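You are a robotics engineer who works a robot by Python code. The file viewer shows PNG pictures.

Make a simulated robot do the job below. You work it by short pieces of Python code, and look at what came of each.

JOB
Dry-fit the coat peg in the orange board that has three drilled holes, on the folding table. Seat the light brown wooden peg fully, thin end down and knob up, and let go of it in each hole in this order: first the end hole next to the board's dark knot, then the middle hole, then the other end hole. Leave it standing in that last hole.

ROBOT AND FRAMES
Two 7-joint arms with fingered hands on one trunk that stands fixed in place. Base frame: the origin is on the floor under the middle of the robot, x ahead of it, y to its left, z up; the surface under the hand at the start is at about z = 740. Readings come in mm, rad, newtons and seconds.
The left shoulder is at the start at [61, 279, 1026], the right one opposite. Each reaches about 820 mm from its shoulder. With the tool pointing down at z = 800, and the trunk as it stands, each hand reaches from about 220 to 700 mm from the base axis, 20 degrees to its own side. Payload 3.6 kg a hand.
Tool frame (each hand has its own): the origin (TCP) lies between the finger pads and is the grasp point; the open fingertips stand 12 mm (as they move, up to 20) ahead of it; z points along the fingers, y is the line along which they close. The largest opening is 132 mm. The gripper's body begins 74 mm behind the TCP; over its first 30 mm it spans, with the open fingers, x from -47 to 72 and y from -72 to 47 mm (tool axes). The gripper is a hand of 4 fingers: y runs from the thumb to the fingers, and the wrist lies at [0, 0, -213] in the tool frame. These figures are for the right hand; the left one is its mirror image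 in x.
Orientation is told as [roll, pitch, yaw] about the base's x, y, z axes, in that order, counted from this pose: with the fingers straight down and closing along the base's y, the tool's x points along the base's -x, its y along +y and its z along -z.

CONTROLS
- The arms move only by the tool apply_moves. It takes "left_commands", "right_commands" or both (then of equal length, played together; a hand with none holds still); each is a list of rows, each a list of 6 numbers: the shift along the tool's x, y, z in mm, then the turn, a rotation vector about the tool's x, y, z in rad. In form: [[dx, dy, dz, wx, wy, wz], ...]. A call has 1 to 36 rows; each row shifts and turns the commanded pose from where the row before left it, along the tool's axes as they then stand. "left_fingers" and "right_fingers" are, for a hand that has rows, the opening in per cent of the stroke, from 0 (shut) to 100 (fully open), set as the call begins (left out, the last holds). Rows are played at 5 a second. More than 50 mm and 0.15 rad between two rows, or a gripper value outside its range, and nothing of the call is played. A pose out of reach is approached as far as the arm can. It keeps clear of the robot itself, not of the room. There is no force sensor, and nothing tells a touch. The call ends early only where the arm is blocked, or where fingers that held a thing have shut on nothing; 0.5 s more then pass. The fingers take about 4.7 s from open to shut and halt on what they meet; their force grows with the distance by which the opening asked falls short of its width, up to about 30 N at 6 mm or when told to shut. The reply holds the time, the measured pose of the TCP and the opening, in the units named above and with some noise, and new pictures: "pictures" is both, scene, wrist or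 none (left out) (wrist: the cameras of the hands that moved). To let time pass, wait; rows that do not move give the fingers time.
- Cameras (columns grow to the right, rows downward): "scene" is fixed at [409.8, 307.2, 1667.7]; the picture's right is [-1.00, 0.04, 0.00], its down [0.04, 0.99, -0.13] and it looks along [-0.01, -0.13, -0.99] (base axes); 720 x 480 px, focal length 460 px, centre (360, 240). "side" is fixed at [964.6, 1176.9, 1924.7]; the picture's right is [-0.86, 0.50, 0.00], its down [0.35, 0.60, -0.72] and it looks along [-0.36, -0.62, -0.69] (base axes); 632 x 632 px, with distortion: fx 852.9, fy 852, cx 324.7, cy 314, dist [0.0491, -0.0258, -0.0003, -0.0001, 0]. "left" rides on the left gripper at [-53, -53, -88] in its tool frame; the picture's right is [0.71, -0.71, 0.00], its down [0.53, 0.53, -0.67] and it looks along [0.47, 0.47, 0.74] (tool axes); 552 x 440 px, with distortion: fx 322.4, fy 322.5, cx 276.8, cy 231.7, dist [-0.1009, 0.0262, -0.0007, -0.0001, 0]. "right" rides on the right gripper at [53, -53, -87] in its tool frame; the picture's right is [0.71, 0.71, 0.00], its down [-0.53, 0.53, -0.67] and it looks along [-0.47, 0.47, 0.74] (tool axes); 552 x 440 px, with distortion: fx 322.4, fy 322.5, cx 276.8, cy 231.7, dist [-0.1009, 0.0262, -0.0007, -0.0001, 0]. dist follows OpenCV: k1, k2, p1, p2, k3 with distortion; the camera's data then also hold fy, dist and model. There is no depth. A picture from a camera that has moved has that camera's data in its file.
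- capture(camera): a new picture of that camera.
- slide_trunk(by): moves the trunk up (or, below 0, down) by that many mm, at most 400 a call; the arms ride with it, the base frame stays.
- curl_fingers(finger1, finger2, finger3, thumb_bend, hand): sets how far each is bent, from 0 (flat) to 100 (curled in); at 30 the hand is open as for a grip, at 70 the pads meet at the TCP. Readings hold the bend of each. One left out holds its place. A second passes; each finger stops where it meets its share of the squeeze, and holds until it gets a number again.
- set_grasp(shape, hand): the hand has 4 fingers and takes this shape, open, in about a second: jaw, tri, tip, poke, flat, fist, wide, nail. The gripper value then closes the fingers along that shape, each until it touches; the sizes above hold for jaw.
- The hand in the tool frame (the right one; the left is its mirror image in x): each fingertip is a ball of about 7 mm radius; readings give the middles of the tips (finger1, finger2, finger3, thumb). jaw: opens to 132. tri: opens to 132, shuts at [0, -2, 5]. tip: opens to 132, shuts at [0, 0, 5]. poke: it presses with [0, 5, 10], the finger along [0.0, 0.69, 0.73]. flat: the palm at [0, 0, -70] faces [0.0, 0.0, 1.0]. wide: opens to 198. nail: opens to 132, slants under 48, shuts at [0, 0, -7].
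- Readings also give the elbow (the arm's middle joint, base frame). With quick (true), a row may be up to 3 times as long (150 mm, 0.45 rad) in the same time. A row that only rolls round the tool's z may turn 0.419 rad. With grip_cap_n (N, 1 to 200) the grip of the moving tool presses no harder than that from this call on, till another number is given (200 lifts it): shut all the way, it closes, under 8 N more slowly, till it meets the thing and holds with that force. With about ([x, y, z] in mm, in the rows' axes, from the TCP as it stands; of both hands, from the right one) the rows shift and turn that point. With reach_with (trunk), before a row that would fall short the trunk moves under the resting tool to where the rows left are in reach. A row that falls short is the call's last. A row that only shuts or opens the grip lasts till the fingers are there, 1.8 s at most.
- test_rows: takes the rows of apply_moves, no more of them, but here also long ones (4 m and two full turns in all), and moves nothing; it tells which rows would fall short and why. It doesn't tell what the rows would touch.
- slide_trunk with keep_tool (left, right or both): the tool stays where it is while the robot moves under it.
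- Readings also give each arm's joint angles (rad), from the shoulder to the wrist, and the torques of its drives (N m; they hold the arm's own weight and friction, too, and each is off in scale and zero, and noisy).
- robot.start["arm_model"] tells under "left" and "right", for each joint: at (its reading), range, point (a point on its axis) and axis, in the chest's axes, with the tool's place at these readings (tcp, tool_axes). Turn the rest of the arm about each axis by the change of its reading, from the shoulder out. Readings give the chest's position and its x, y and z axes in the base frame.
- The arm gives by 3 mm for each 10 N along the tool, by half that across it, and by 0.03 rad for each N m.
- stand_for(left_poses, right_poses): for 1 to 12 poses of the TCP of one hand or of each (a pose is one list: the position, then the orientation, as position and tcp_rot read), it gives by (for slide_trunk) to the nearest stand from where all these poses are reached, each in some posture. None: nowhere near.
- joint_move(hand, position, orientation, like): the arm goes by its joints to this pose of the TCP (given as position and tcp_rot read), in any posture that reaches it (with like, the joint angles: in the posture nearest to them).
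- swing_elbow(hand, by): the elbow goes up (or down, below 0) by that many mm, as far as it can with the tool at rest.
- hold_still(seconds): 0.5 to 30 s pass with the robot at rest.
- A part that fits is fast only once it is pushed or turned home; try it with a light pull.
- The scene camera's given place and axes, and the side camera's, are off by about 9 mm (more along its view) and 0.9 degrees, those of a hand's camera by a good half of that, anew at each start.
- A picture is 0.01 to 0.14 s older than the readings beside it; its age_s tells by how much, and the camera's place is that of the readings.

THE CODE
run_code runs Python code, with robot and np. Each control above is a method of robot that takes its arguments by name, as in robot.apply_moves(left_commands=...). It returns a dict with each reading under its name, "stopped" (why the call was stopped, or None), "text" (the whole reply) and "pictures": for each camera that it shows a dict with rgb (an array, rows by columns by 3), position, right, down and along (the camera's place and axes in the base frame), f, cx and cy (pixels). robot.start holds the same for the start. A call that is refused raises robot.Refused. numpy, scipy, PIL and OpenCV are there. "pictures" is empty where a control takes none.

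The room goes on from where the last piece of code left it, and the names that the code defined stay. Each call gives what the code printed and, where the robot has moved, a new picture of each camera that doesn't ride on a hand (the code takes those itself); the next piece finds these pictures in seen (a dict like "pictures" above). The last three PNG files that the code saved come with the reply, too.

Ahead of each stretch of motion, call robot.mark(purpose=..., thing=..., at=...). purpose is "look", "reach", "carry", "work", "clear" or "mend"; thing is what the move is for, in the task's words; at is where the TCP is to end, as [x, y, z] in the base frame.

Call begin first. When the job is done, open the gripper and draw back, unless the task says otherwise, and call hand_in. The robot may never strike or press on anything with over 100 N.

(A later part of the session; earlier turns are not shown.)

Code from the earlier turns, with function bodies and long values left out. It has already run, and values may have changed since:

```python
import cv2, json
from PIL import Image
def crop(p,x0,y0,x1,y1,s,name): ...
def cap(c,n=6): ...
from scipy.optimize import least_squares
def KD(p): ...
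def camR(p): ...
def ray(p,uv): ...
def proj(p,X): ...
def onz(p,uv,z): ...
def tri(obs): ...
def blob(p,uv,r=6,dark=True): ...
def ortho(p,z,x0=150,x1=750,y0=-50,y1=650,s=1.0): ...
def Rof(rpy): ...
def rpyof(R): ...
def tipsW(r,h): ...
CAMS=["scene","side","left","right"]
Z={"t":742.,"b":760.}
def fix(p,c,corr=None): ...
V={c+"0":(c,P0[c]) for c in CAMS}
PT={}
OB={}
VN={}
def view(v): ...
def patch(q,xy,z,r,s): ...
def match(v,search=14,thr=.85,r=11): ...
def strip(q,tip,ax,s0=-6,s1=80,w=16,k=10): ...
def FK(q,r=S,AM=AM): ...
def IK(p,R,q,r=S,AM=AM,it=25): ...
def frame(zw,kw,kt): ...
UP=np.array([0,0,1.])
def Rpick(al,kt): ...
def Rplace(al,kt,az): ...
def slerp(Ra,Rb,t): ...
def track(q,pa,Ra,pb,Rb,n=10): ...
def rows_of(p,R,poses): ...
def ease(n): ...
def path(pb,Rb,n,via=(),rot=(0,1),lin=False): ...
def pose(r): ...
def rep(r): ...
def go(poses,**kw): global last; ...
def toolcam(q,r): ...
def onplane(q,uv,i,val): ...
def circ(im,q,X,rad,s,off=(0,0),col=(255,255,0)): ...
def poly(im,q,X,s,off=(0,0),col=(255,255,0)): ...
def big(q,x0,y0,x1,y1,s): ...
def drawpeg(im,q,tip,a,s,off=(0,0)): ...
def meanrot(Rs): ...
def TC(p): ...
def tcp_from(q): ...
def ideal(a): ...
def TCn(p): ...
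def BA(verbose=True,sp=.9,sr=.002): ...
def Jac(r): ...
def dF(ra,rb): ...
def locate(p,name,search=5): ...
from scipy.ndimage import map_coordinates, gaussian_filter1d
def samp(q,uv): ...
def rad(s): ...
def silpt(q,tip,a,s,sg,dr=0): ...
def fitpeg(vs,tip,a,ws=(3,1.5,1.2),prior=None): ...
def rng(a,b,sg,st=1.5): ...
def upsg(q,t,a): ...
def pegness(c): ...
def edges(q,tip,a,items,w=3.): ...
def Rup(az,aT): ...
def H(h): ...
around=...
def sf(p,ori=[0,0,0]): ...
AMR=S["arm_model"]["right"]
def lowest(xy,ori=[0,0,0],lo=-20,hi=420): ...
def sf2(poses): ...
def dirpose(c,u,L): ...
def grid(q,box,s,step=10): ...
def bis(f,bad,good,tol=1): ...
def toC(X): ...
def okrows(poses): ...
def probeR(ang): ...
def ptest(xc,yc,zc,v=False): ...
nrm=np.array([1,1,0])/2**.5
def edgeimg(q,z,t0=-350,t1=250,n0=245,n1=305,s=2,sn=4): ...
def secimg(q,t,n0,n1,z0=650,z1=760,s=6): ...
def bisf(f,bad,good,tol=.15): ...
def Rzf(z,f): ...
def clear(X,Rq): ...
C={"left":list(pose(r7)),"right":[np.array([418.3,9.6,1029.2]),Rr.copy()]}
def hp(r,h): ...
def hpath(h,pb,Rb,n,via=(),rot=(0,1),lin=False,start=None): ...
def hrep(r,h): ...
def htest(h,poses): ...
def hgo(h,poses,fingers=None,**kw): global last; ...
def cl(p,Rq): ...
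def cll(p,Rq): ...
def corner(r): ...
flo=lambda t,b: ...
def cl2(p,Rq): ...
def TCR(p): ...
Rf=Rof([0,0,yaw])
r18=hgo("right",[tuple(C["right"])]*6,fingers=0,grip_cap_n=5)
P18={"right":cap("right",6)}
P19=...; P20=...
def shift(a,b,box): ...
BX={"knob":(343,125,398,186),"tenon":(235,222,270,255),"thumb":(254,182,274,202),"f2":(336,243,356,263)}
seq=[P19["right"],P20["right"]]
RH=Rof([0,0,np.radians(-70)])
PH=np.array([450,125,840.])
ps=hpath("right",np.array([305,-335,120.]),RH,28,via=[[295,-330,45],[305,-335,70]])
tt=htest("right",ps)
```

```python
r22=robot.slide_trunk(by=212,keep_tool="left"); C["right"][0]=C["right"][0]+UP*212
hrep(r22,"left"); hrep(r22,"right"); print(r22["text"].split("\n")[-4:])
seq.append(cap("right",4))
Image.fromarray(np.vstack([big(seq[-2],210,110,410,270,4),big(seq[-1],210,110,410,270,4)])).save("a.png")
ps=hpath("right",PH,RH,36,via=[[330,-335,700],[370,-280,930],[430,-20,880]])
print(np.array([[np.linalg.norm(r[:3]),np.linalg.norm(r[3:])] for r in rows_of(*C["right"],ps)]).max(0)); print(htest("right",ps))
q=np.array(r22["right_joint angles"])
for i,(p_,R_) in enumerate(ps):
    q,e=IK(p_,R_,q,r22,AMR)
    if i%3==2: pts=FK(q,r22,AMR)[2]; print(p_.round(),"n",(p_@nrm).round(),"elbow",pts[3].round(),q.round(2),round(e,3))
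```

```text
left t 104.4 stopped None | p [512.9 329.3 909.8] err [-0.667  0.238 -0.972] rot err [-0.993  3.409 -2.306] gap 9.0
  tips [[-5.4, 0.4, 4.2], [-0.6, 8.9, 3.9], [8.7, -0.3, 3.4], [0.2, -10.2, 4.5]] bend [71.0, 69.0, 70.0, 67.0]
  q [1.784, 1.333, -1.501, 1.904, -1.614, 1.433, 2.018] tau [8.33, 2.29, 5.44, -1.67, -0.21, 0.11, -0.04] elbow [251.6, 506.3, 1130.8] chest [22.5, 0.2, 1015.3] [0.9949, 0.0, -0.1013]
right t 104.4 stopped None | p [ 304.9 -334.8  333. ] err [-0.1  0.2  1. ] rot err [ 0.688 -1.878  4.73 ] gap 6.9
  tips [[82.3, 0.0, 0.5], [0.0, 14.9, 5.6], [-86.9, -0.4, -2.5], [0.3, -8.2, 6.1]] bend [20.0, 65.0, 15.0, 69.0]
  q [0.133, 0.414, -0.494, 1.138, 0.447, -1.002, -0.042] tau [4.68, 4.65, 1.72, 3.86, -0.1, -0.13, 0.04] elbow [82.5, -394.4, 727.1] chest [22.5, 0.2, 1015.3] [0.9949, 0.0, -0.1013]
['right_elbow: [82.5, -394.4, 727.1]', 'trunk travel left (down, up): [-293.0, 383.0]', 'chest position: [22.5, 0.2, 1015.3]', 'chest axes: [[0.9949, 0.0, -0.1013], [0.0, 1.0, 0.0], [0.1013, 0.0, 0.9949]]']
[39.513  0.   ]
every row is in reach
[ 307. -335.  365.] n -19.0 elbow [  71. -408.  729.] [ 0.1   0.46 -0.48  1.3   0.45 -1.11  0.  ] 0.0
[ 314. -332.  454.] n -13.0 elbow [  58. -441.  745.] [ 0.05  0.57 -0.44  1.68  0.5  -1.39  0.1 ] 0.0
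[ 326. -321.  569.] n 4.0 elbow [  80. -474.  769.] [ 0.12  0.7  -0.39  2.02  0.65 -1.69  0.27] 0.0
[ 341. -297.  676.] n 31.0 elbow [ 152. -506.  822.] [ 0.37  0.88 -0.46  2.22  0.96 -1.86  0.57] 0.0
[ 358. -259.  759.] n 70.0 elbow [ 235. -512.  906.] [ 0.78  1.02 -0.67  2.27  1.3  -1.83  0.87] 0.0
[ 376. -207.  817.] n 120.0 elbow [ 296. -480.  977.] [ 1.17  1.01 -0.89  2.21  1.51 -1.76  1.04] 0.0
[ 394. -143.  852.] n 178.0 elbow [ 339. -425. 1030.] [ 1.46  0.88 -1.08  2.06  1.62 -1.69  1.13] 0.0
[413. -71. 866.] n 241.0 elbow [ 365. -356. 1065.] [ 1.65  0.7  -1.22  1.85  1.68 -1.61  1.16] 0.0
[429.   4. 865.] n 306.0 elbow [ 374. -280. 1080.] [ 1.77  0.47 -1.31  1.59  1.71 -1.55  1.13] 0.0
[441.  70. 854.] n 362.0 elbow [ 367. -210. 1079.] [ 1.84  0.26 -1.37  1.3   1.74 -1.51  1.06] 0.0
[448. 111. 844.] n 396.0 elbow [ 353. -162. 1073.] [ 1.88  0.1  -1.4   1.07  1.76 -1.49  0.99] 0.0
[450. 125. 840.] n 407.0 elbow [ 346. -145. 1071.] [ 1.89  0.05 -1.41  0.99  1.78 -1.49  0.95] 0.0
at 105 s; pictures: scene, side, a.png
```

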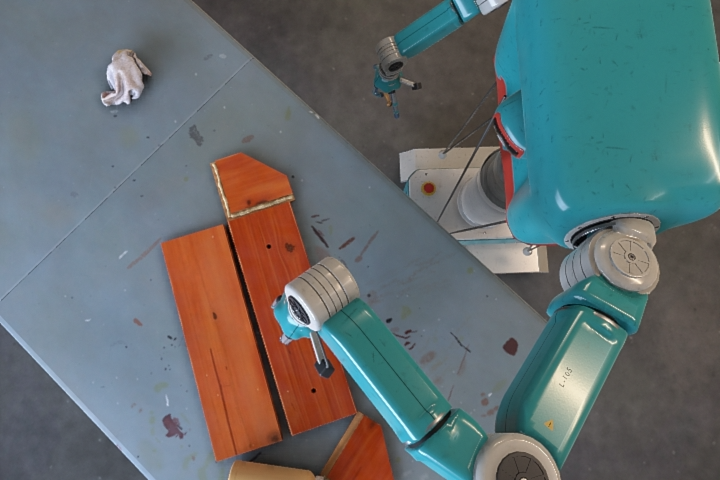

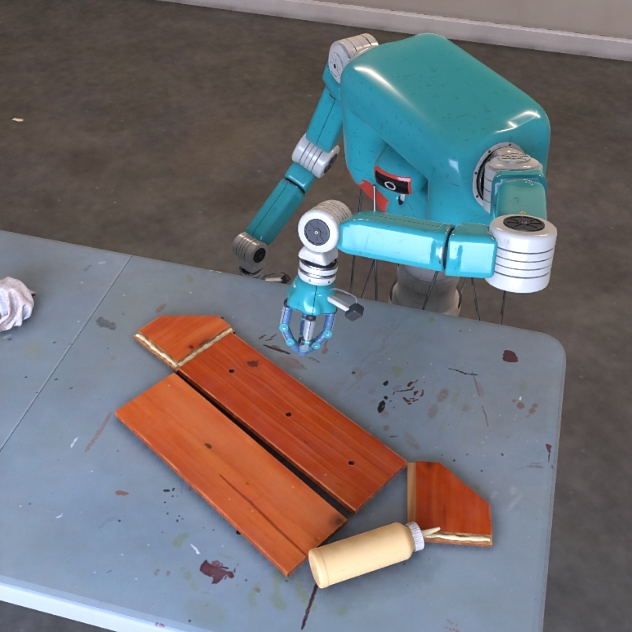

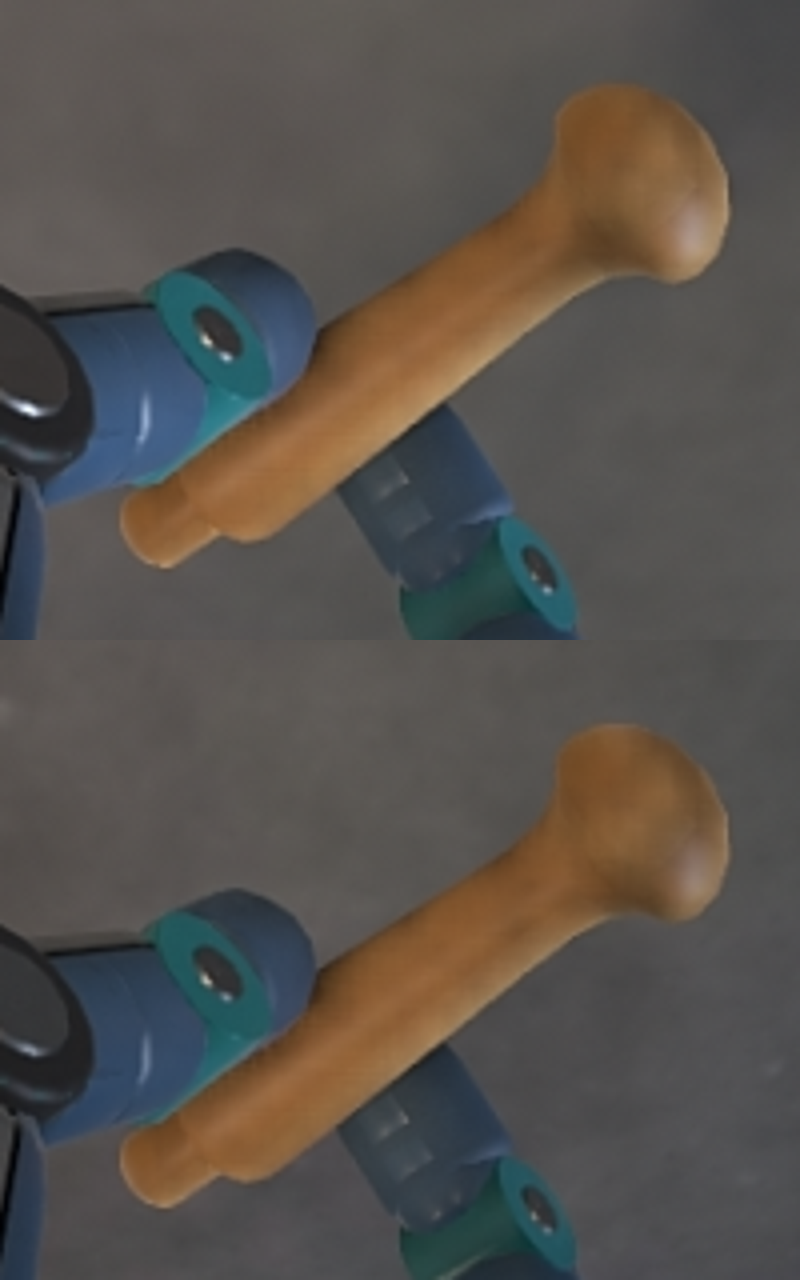

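```python
PH=np.array([460,125,825.])
tR=np.array([-26.5,3.2,6.5]); aR=np.array([1,0,-.04]); aR/=np.linalg.norm(aR)
tw,aw=PH+RH@tR,RH@aR
cdir=np.array([-1,-1,0])/2**.5
def Raxial(aw):
    side=np.cross(-aw,UP); return frame(-aw,side/np.linalg.norm(side),cdir)
RLh=Raxial(aw); pre=tw+aw*148
psR=hpath("right",PH,RH,36,via=[[330,-335,700],[370,-280,930],[430,-20,870]])
psL=hpath("left",pre,RLh,28,via=[[470,345,870]]); psL+=[psL[-1]]*8
q=np.array(r22["left_joint angles"])
for i,(p_,R_) in enumerate(psL[:28]+[(tw+aw*59,RLh)]*2):
    q,e=IK(p_,R_,q,r22)
    if i%3==2: pts=FK(q,r22)[2]; print(p_.round(),"elbow",pts[3].round(),"wrist",pts[5].round(),"cam",(p_+R_@[-62,-62,-100]).round(),q.round(2),round(e,3))
kw=dict(left_commands=rows_of(*C["left"],psL),right_commands=rows_of(*C["right"],psR))
tt=robot.test_rows(**kw)["text"]; print(tt)
if tt.startswith("every"):
    robot.mark(purpose="mend",thing="light brown wooden peg, back over the table to the left hand",at=PH.tolist())
    r23=robot.apply_moves(left_fingers=38,**kw); C["left"]=list(psL[-1]); C["right"]=list(psR[-1]); hrep(r23,"left"); hrep(r23,"right")
    P23={c:cap(c) for c in CAMS}
    crop(P23["left"],0,0,552,440,2,"a.png"); crop(P23["right"],0,0,552,440,2,"b.png")
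    Image.fromarray(np.hstack([around(fix(P23[c],c),tw+aw*60,50,7)[0] for c in["side","scene"]])).save("c.png")
```

```text
[510. 330. 908.] elbow [ 250.  509. 1130.] wrist [ 456.  307. 1112.] cam [ 456.  402. 1006.] [ 1.78  1.35 -1.5   1.88 -1.55  1.4   2.03] 0.0
[501. 331. 899.] elbow [ 239.  520. 1123.] wrist [ 466.  341. 1109.] cam [446. 414. 988.] [ 1.73  1.4  -1.48  1.82 -1.38  1.34  2.03] 0.0
[490. 329. 888.] elbow [ 224.  534. 1111.] wrist [ 473.  386. 1093.] cam [430. 423. 961.] [ 1.64  1.45 -1.46  1.76 -1.14  1.26  2.03] 0.0
[477. 322. 877.] elbow [ 209.  546. 1097.] wrist [ 471.  427. 1061.] cam [410. 422. 932.] [ 1.53  1.51 -1.44  1.72 -0.9   1.16  2.01] 0.0
[465. 310. 865.] elbow [ 194.  557. 1082.] wrist [ 458.  458. 1018.] cam [387. 411. 903.] [ 1.39  1.55 -1.42  1.73 -0.63  1.05  1.98] 0.0
[452. 295. 853.] elbow [ 179.  567. 1066.] wrist [435. 474. 966.] cam [362. 390. 876.] [ 1.22  1.58 -1.4   1.77 -0.34  0.93  1.89] 0.0
[439. 274. 841.] elbow [ 167.  573. 1044.] wrist [403. 473. 909.] cam [337. 359. 853.] [ 1.03  1.57 -1.35  1.84 -0.01  0.81  1.74] 0.0
[428. 253. 830.] elbow [ 159.  577. 1017.] wrist [369. 456. 860.] cam [316. 325. 836.] [ 0.84  1.53 -1.28  1.92  0.29  0.74  1.56] 0.0
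[422. 241. 825.] elbow [154. 578. 998.] wrist [350. 441. 835.] cam [306. 305. 829.] [ 0.73  1.5  -1.22  1.96  0.45  0.71  1.45] 0.0
[452. 157. 821.] elbow [202. 550. 952.] wrist [379. 357. 829.] cam [335. 220. 825.] [ 0.81  1.27 -1.2   1.97  0.48  0.46  1.42] 0.0
every row is in reach
left fingertips at the last pose, as now bent (base frame): [[419.0, 235.0, 828.0], [429.0, 238.0, 830.0], [428.0, 239.0, 818.0], [416.0, 234.0, 817.0]]
right fingertips at the last pose, as now bent (base frame): [[430.0, 202.0, 825.0], [473.0, 130.0, 820.0], [488.0, 43.0, 828.0], [451.0, 122.0, 821.0]]
left t 114.2 stopped None | p [422.2 240.3 824.5] err [0.708 0.144 0.085] rot err [4.343 1.146 1.139] gap 50.7
  tips [[-32.4, -0.2, 4.5], [-0.6, 32.1, 5.6], [32.7, -0.2, 5.5], [0.0, -31.5, 4.2]] bend [55.0, 54.0, 54.0, 55.0]
  q [0.677, 1.489, -1.162, 1.967, 0.428, 0.693, 1.478] tau [4.8, 7.56, 4.64, 1.38, 0.24, 0.48, 0.04] elbow [148.4, 580.3, 996.5] chest [22.1, 0.7, 1016.8] [0.9949, 0.0, -0.1009]
right t 114.2 stopped None | p [457.9 123.2 827.5] err [-2.1 -1.8  2.5] rot err [1.194 2.564 0.732] gap 6.6
  tips [[82.3, 0.0, 0.5], [0.0, 14.9, 5.6], [-86.9, -0.4, -2.5], [0.3, -8.2, 6.1]] bend [20.0, 65.0, 15.0, 69.0]
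  q [1.724, -0.01, -1.152, 0.942, 1.464, -1.641, 0.925] tau [15.2, 3.86, 4.55, 0.97, 0.06, -0.04, -0.07] elbow [347.0, -145.0, 1025.8] chest [22.1, 0.7, 1016.8] [0.9949, 0.0, -0.1009]
at 114 s; pictures: scene, side, a.png, b.png, c.png
```

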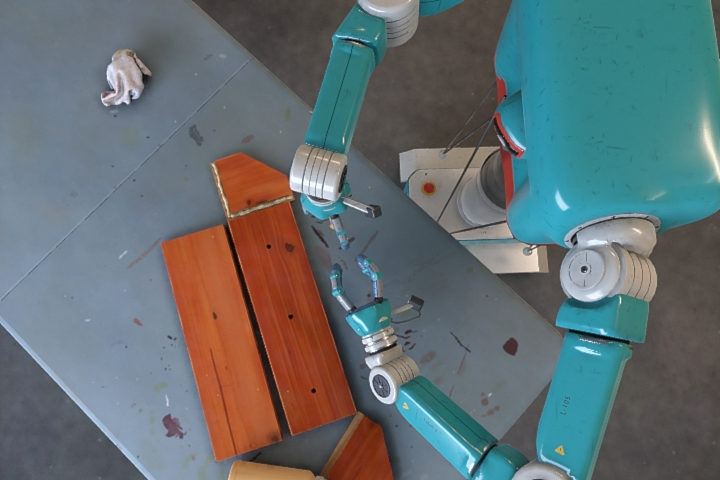

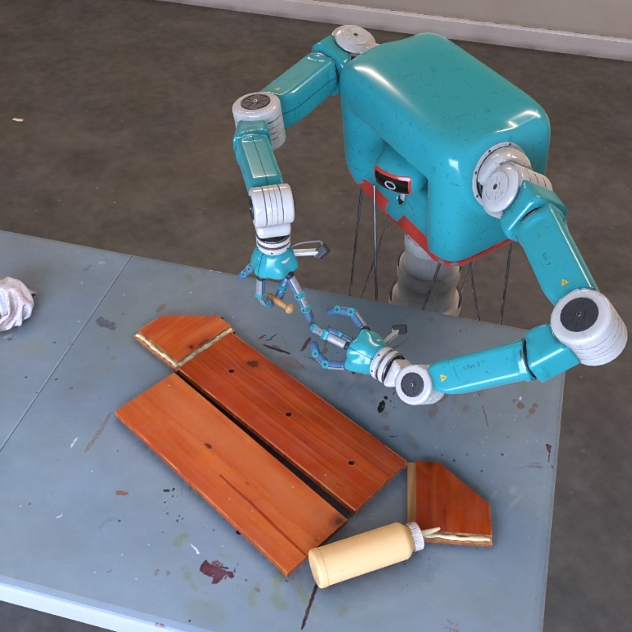

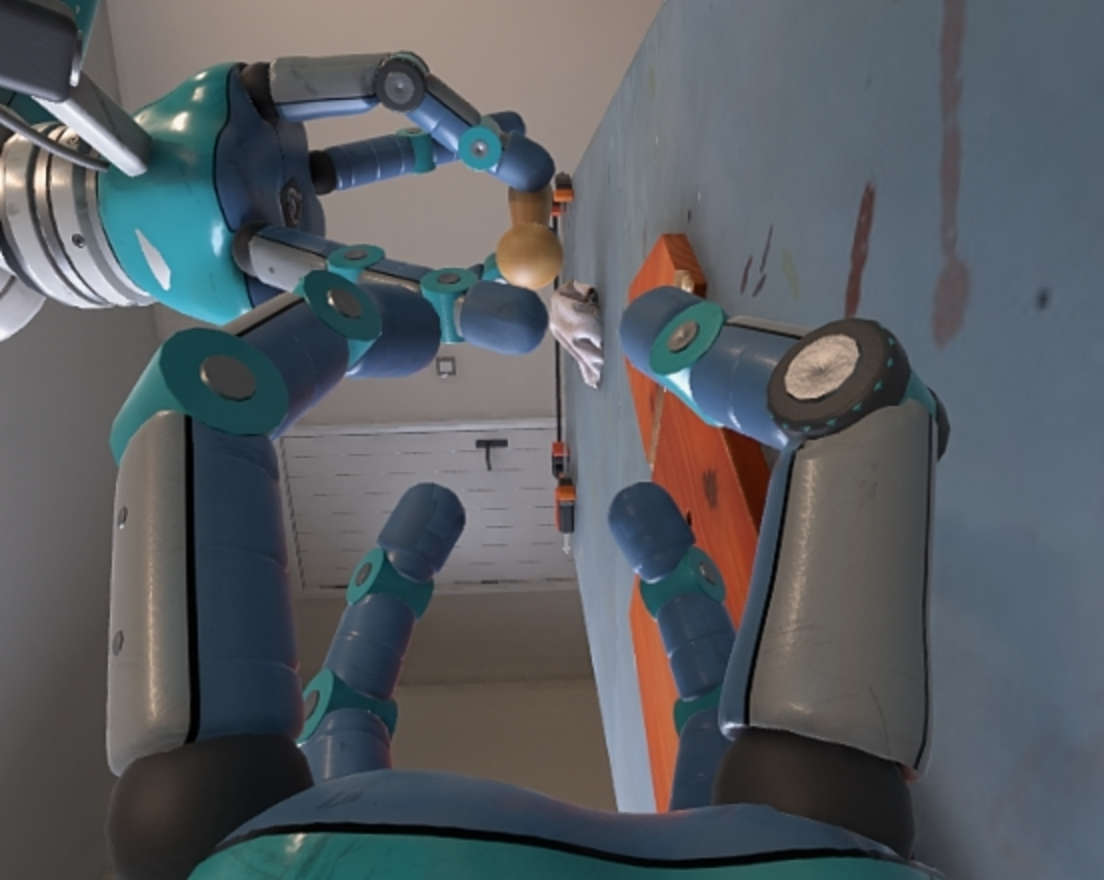

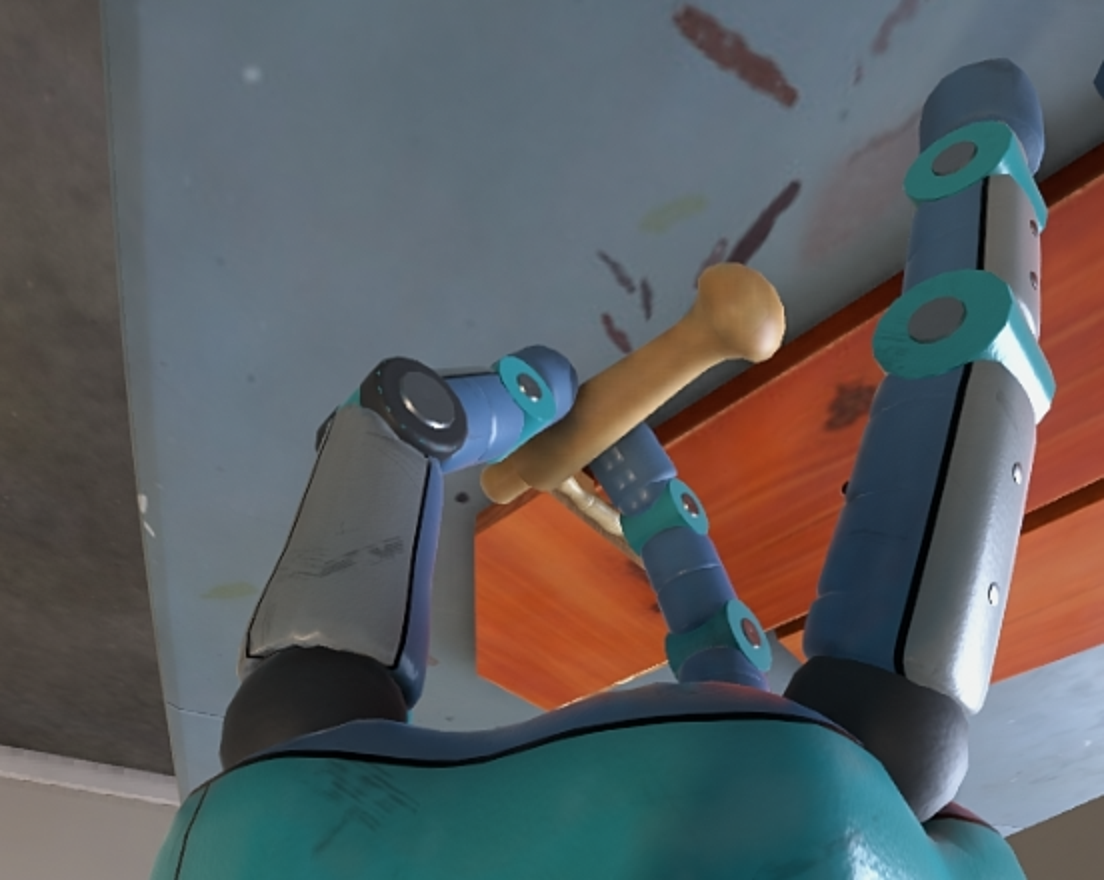

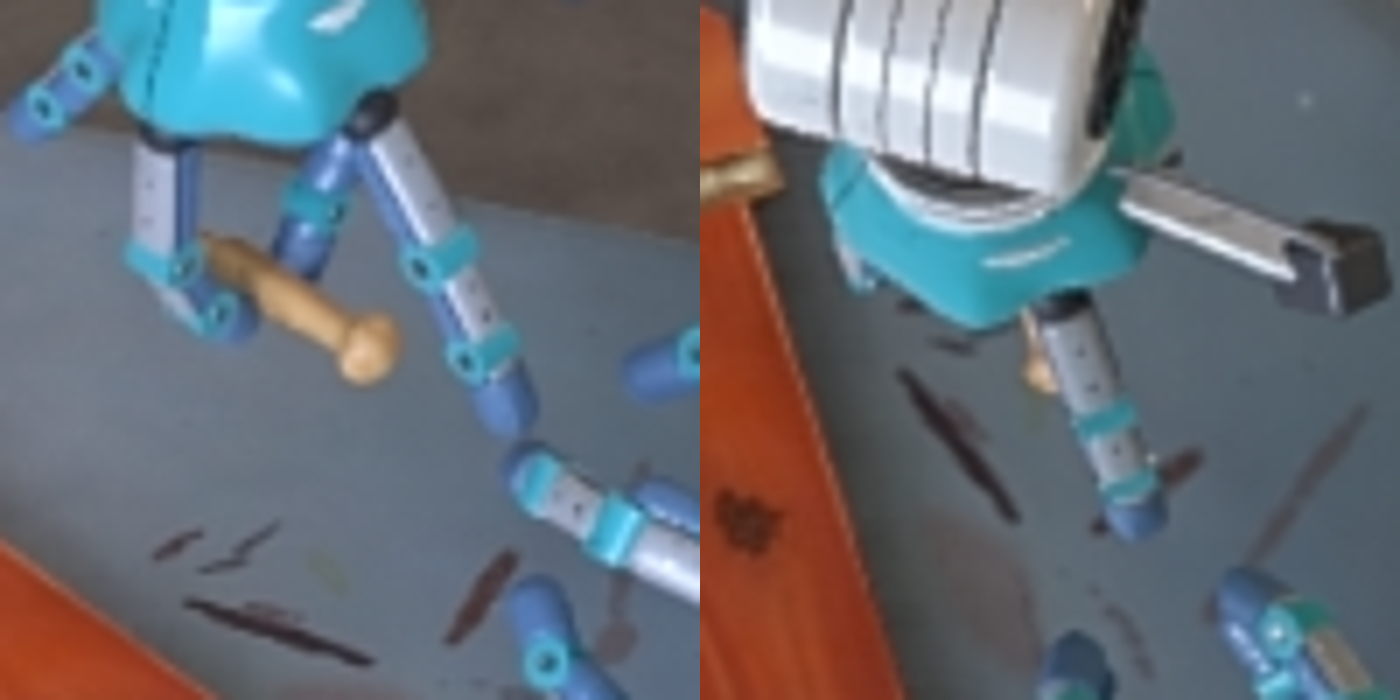

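```python
def hloc(p,name,h,search=5):
    V[name]=(h,p); VN.pop(name,None); n=match(name,search,.88,9)
    ns=[k for k in PT if (name,k) in OB]; q=fix(p,h)
    if n:
        X=np.array([np.r_[PT[k][0],Z[PT[k][1]]] for k in ns]); U=np.array([OB[(name,k)] for k in ns])
        s=least_squares(lambda x:np.r_[((proj(fix(q,h,x),X)-U)/.4).ravel(),x/np.r_[[1]*3,[.002]*3]],np.zeros(6),loss="soft_l1",x_scale="jac"); VN[name]=s.x
    q=view(name); t=(TC if h=="left" else TCR)(q); R=camR(q)@camR(t).T; p_=q["position"]-R@t["position"]; print(name,n,VN.get(name),p_); return q,p_,R
ql,pl,Rl=hloc(P23["left"],"left23","left"); qr,pr_,Rr_=hloc(P23["right"],"right23","right"); qs=fix(P23["side"],"side")
K,e=tri([(ql,(264.5,127.3)),(qr,(369.5,156))]); print(K,e,tw+aw*66)
t_,a_=fitpeg([(qr,rng(3,8,2)+rng(38,56,2),.25),(ql,rng(36,46,2)+rng(65.5,66.5,2,.5),.25),(qs,rng(36,55,2)+rng(66,66,2),.5)],K-aw*66,aw,prior=lambda t,b:[((t+b*66-K)@b)/.3])
print(t_,a_,"in right",Rr_.T@(t_-pr_),Rr_.T@a_,"neck in left",Rl.T@(t_+a_*53-pl),Rl.T@a_)
ims=[]
for q,w,s in[(ql,50,6),(qr,100,3),(qs,30,10)]:
    im,off=around(q,t_+a_*40,w,s); drawpeg(im,q,t_,a_,s,off); ims.append(im)
Image.fromarray(np.hstack(ims)).save("a.png")
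```

```text
left23 2 [ 1.033 -1.937 -2.313  0.001  0.001 -0.   ] [419.325 241.79  823.869]
right23 8 [-2.114  1.045  1.431  0.    -0.    -0.   ] [458.556 121.639 826.454]
[448.599 159.778 822.772] [array([ 0.1, -0.2]), array([0.3, 0.2])] [449.515 163.163 821.138]
fit rms 1.39 dr [0.215 0.071 0.641] sd [0.299 0.313 0.41  0.433 0.258]
[471.212  97.905 819.694] [-0.345  0.938  0.048] in right [-26.644   3.747   6.721] [ 0.999 -0.001 -0.047] neck in left [-2.242  1.686 99.991] [-0.007 -0.001 -1.   ]
at 114 s; pictures: a.png
```

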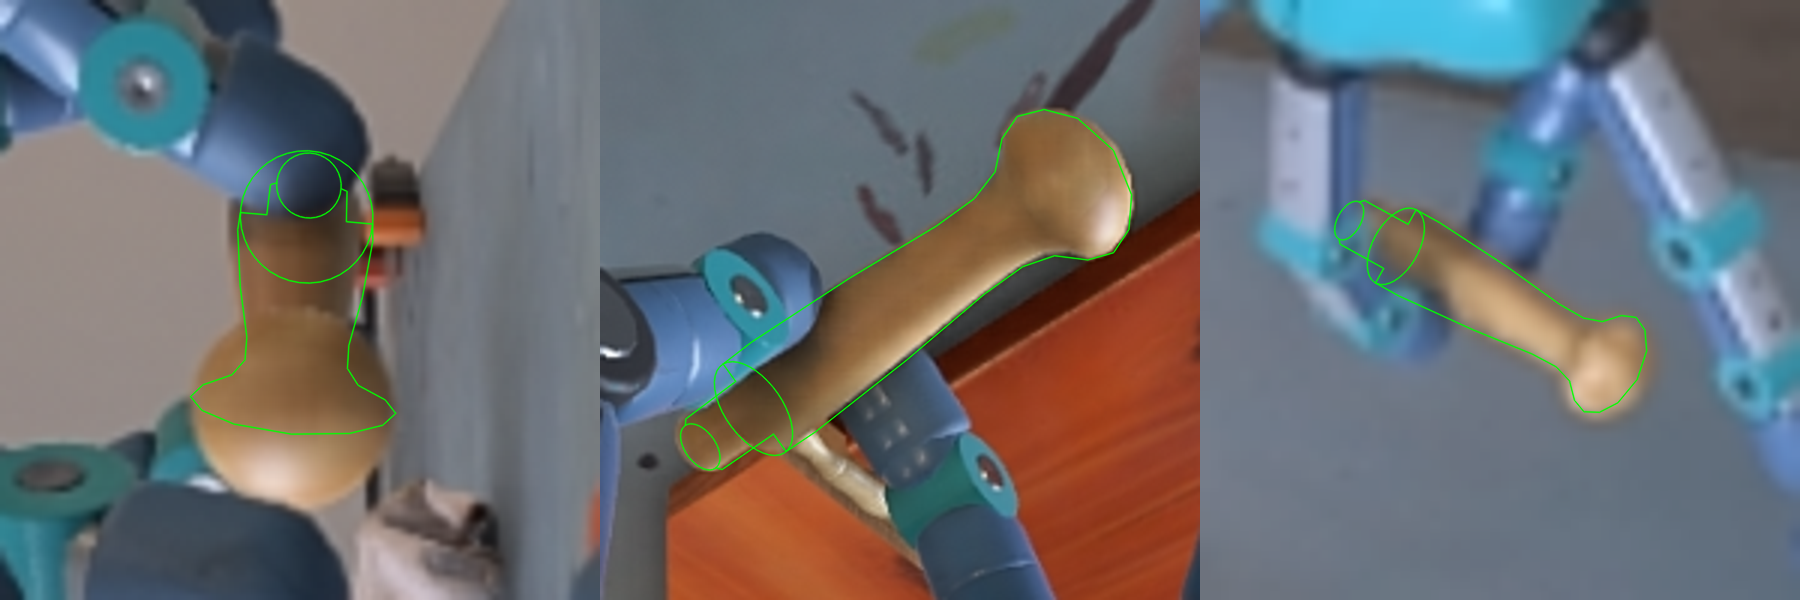

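```python
a_h=a_.copy(); a_h[2]=.022; a_h/=np.linalg.norm(a_h); t_h=t_+a_*66-a_h*66
RLh=Raxial(a_h)
dp=(t_h+a_h*(56+1.5))-pl; pb=C["left"][0]+dp
ps=hpath("left",pb,RLh,10,via=[pb+a_h*70]); tt=htest("left",ps); print(tt,dp)
if tt.startswith("every"):
    robot.mark(purpose="reach",thing="light brown wooden peg, by its neck",at=pb.round(1).tolist())
    r24=hgo("left",ps)
    P24={c:cap(c) for c in CAMS}
    crop(P24["left"],120,60,420,320,4,"a.png"); crop(P24["right"],200,30,500,290,4,"b.png")
    Image.fromarray(np.hstack([around(fix(P24[c],c),tw+aw*60,40,9)[0] for c in["side","scene"]])).save("c.png")
```

```text
every row is in reach [ 32.078 -89.984  -1.183]
left t 116.5 stopped None | p [452.6 150.  822.3] err [-0.97  -0.172 -0.933] rot err [ 1.732  2.661 -3.196] gap 50.7
  tips [[-32.4, -0.2, 4.5], [-0.6, 32.1, 5.6], [32.7, -0.2, 5.5], [0.0, -31.5, 4.2]] bend [55.0, 54.0, 54.0, 55.0]
  q [0.775, 1.241, -1.15, 1.963, 0.435, 0.44, 1.463] tau [6.42, 6.16, 5.1, 1.92, 0.16, 0.42, 0.05] elbow [198.1, 550.5, 941.4] chest [22.1, 0.6, 1016.7] [0.9949, 0.0, -0.101]
at 117 s; pictures: scene, side, a.png, b.png, c.png
```

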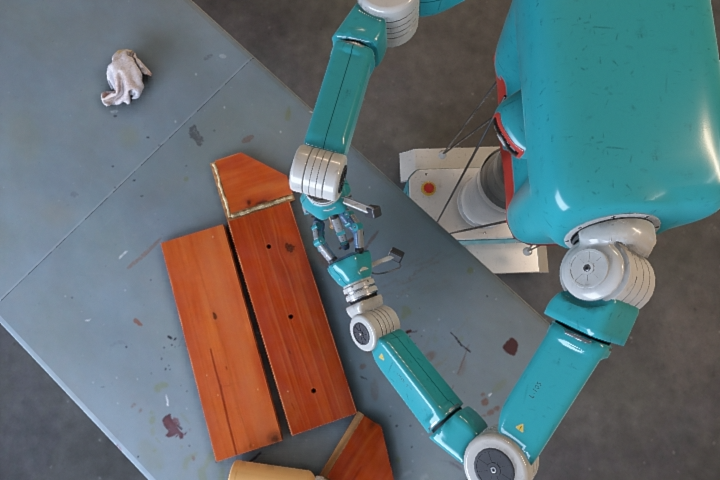

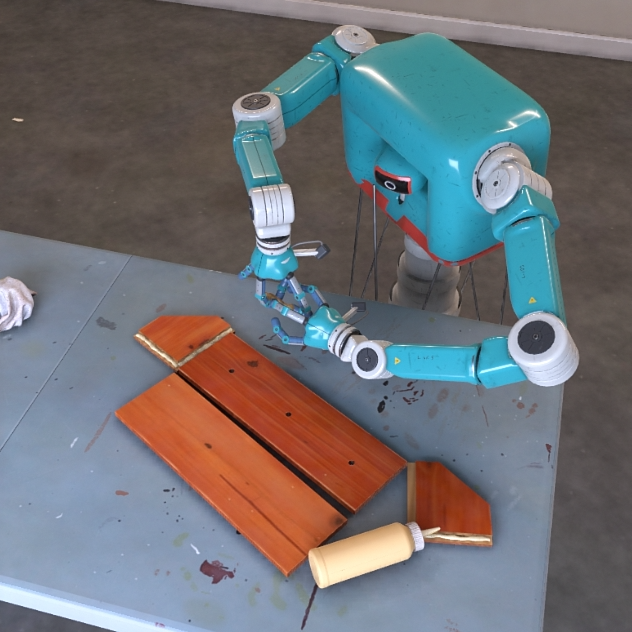

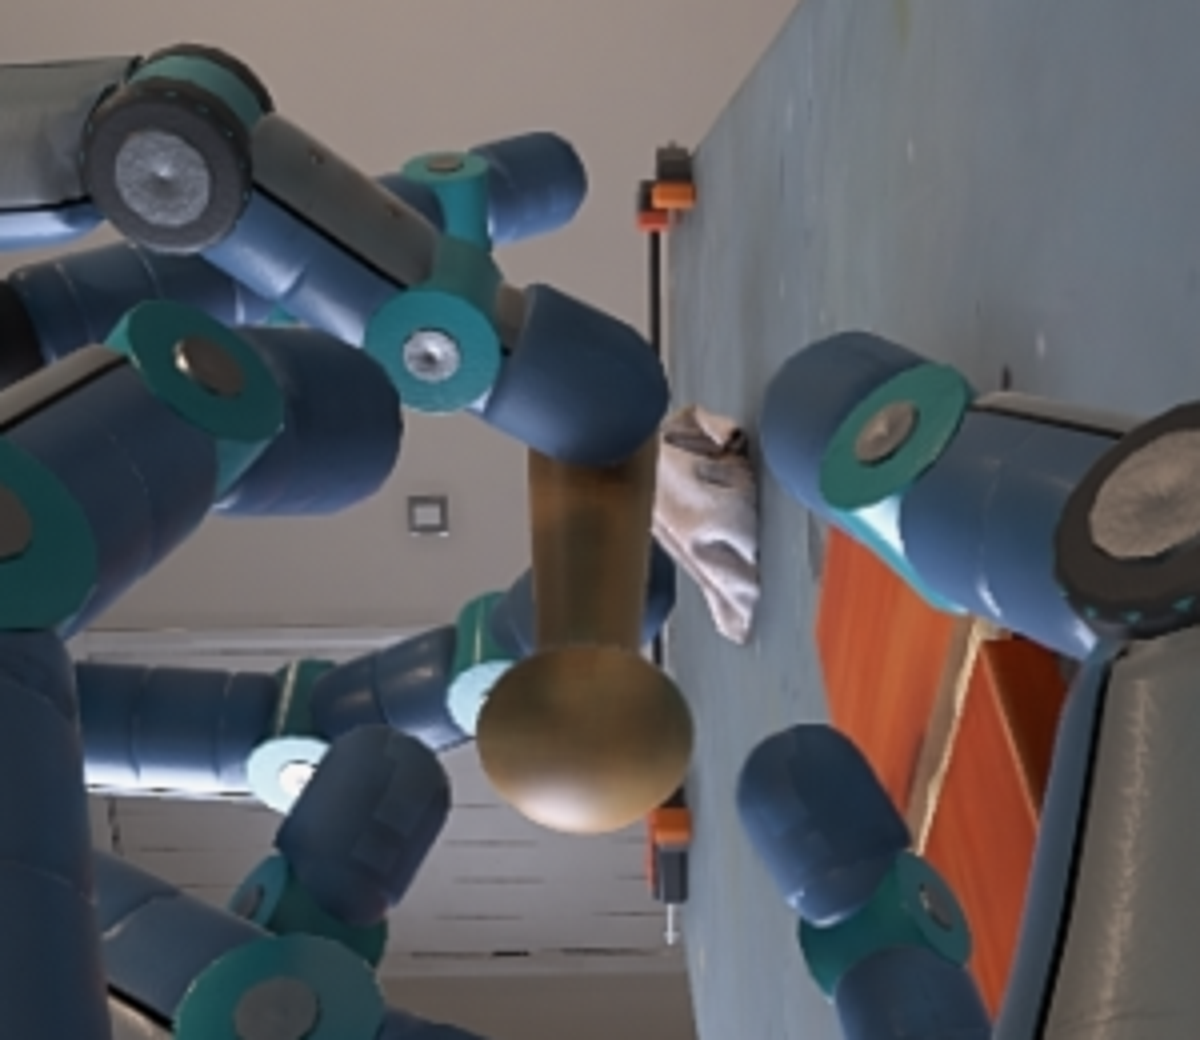

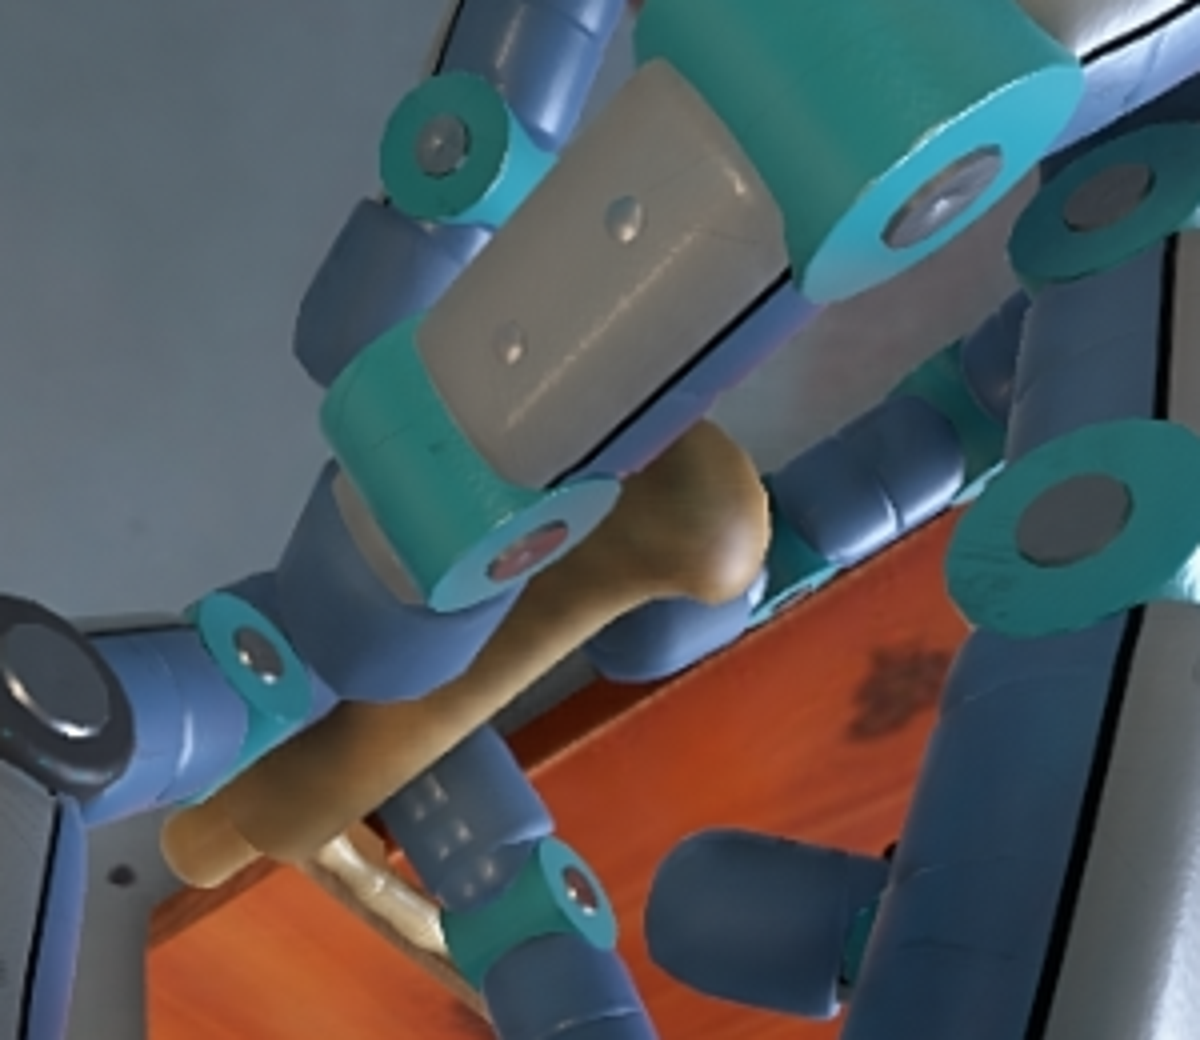

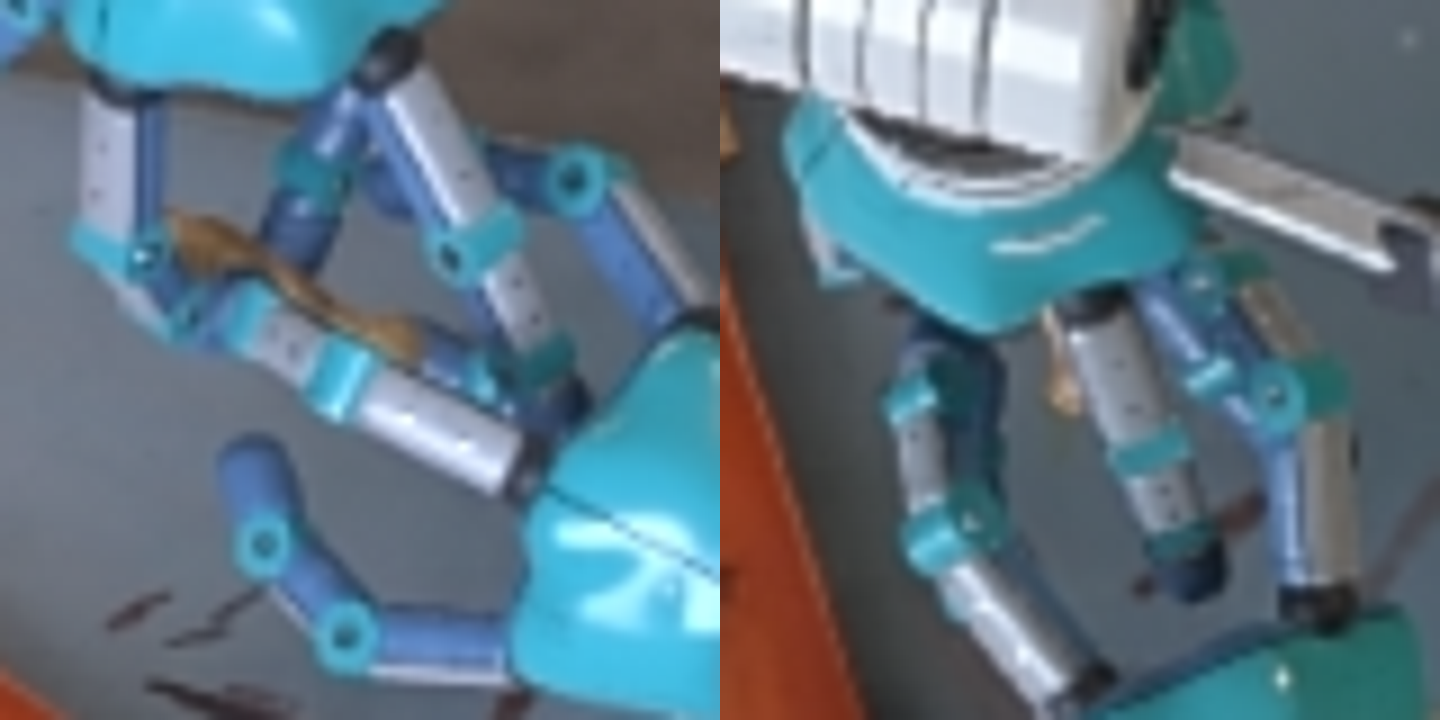

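```python
tl_=TC(P24["left"]); o,dd=ray(tl_,(265.8,244))
for L in (116,119,122): X=o+dd*L; print(L,"knob in left",X,"toward cam",X@cdir)
qr=dict(view("right23"),rgb=P24["right"]["rgb"]); box=(200,30,500,290); im=big(qr,*box,4)
pc=t_h+a_h*57.5
for X in pc+ideal(32.2)@RLh.T: circ(im,qr,X,7,4,box[:2])
drawpeg(im,qr,t_h,a_h,4,box[:2]); Image.fromarray(im).save("b.png")
print(RLh.T@(t_h+a_h*66-np.array(r24["left_position"])), RLh.T@(t_h+a_h*66-tcp_from(fix(P24["left"],"left"))[0]))
```

```text
116 knob in left [ 0.71   0.782 -9.129] toward cam -1.0553527713011182
119 knob in left [ 2.119  2.332 -6.98 ] toward cam -3.1467352950901786
122 knob in left [ 3.527  3.881 -4.831] toward cam -5.238117818879244
[ -0.594  -0.113 -10.616] [ -0.998  -1.593 -11.274]
at 117 s; pictures: b.png
```

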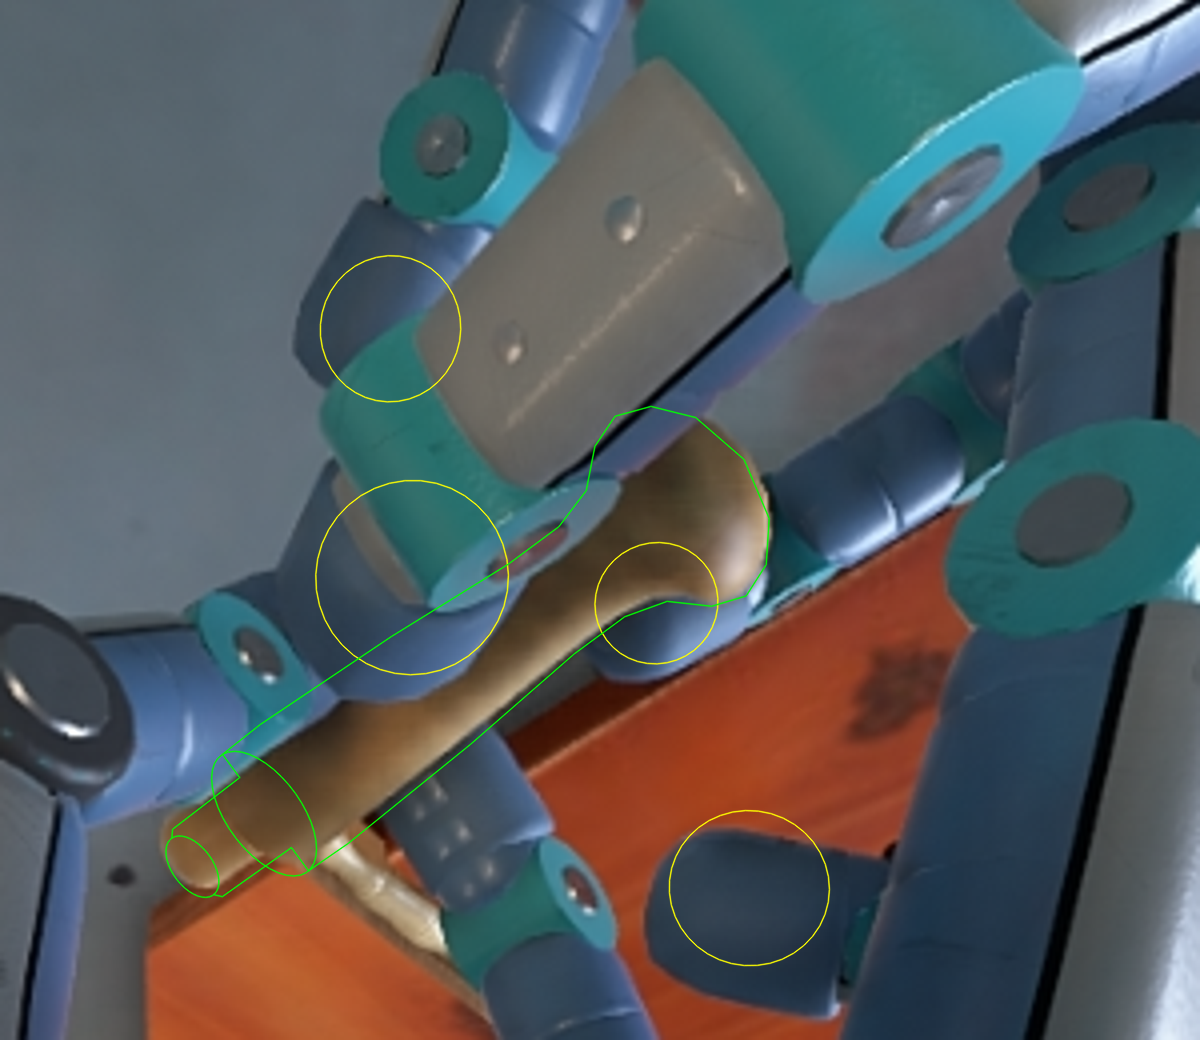

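```python
r25=hgo("left",[tuple(C["left"])]*9,fingers=0,grip_cap_n=8); hrep(r25,"right")
P25={c:cap(c,4) for c in ["left","right"]}
crop(P25["left"],150,100,400,320,4,"a.png"); crop(P25["right"],200,60,450,280,4,"b.png")
```

```text
left t 120.3 stopped None | p [452.6 150.3 822.5] err [-0.97   0.128 -0.733] rot err [ 1.732  2.661 -3.196] gap 8.4
  tips [[-9.8, -0.2, 5.0], [-0.7, 8.0, 5.9], [9.3, -0.7, 4.5], [-0.3, -11.5, 4.9]] bend [68.0, 69.0, 69.0, 66.0]
  q [0.775, 1.241, -1.15, 1.963, 0.435, 0.44, 1.463] tau [6.03, 5.82, 4.69, 2.43, 0.05, 0.55, 0.03] elbow [198.1, 550.5, 941.4] chest [22.1, 0.7, 1016.7] [0.9949, 0.0, -0.101]
right t 120.3 stopped None | p [457.5 123.4 827. ] err [-2.5 -1.6  2. ] rot err [1.534 1.627 3.731] gap 6.6
  tips [[82.3, 0.0, 0.5], [0.0, 14.9, 5.6], [-86.9, -0.4, -2.5], [0.3, -8.2, 6.1]] bend [20.0, 65.0, 15.0, 69.0]
  q [1.723, -0.01, -1.154, 0.944, 1.464, -1.639, 0.927] tau [14.64, 5.11, 4.4, 0.48, -0.26, 0.02, -0.03] elbow [347.0, -145.0, 1025.8] chest [22.1, 0.7, 1016.7] [0.9949, 0.0, -0.101]
at 120 s; pictures: scene, side, a.png, b.png
```

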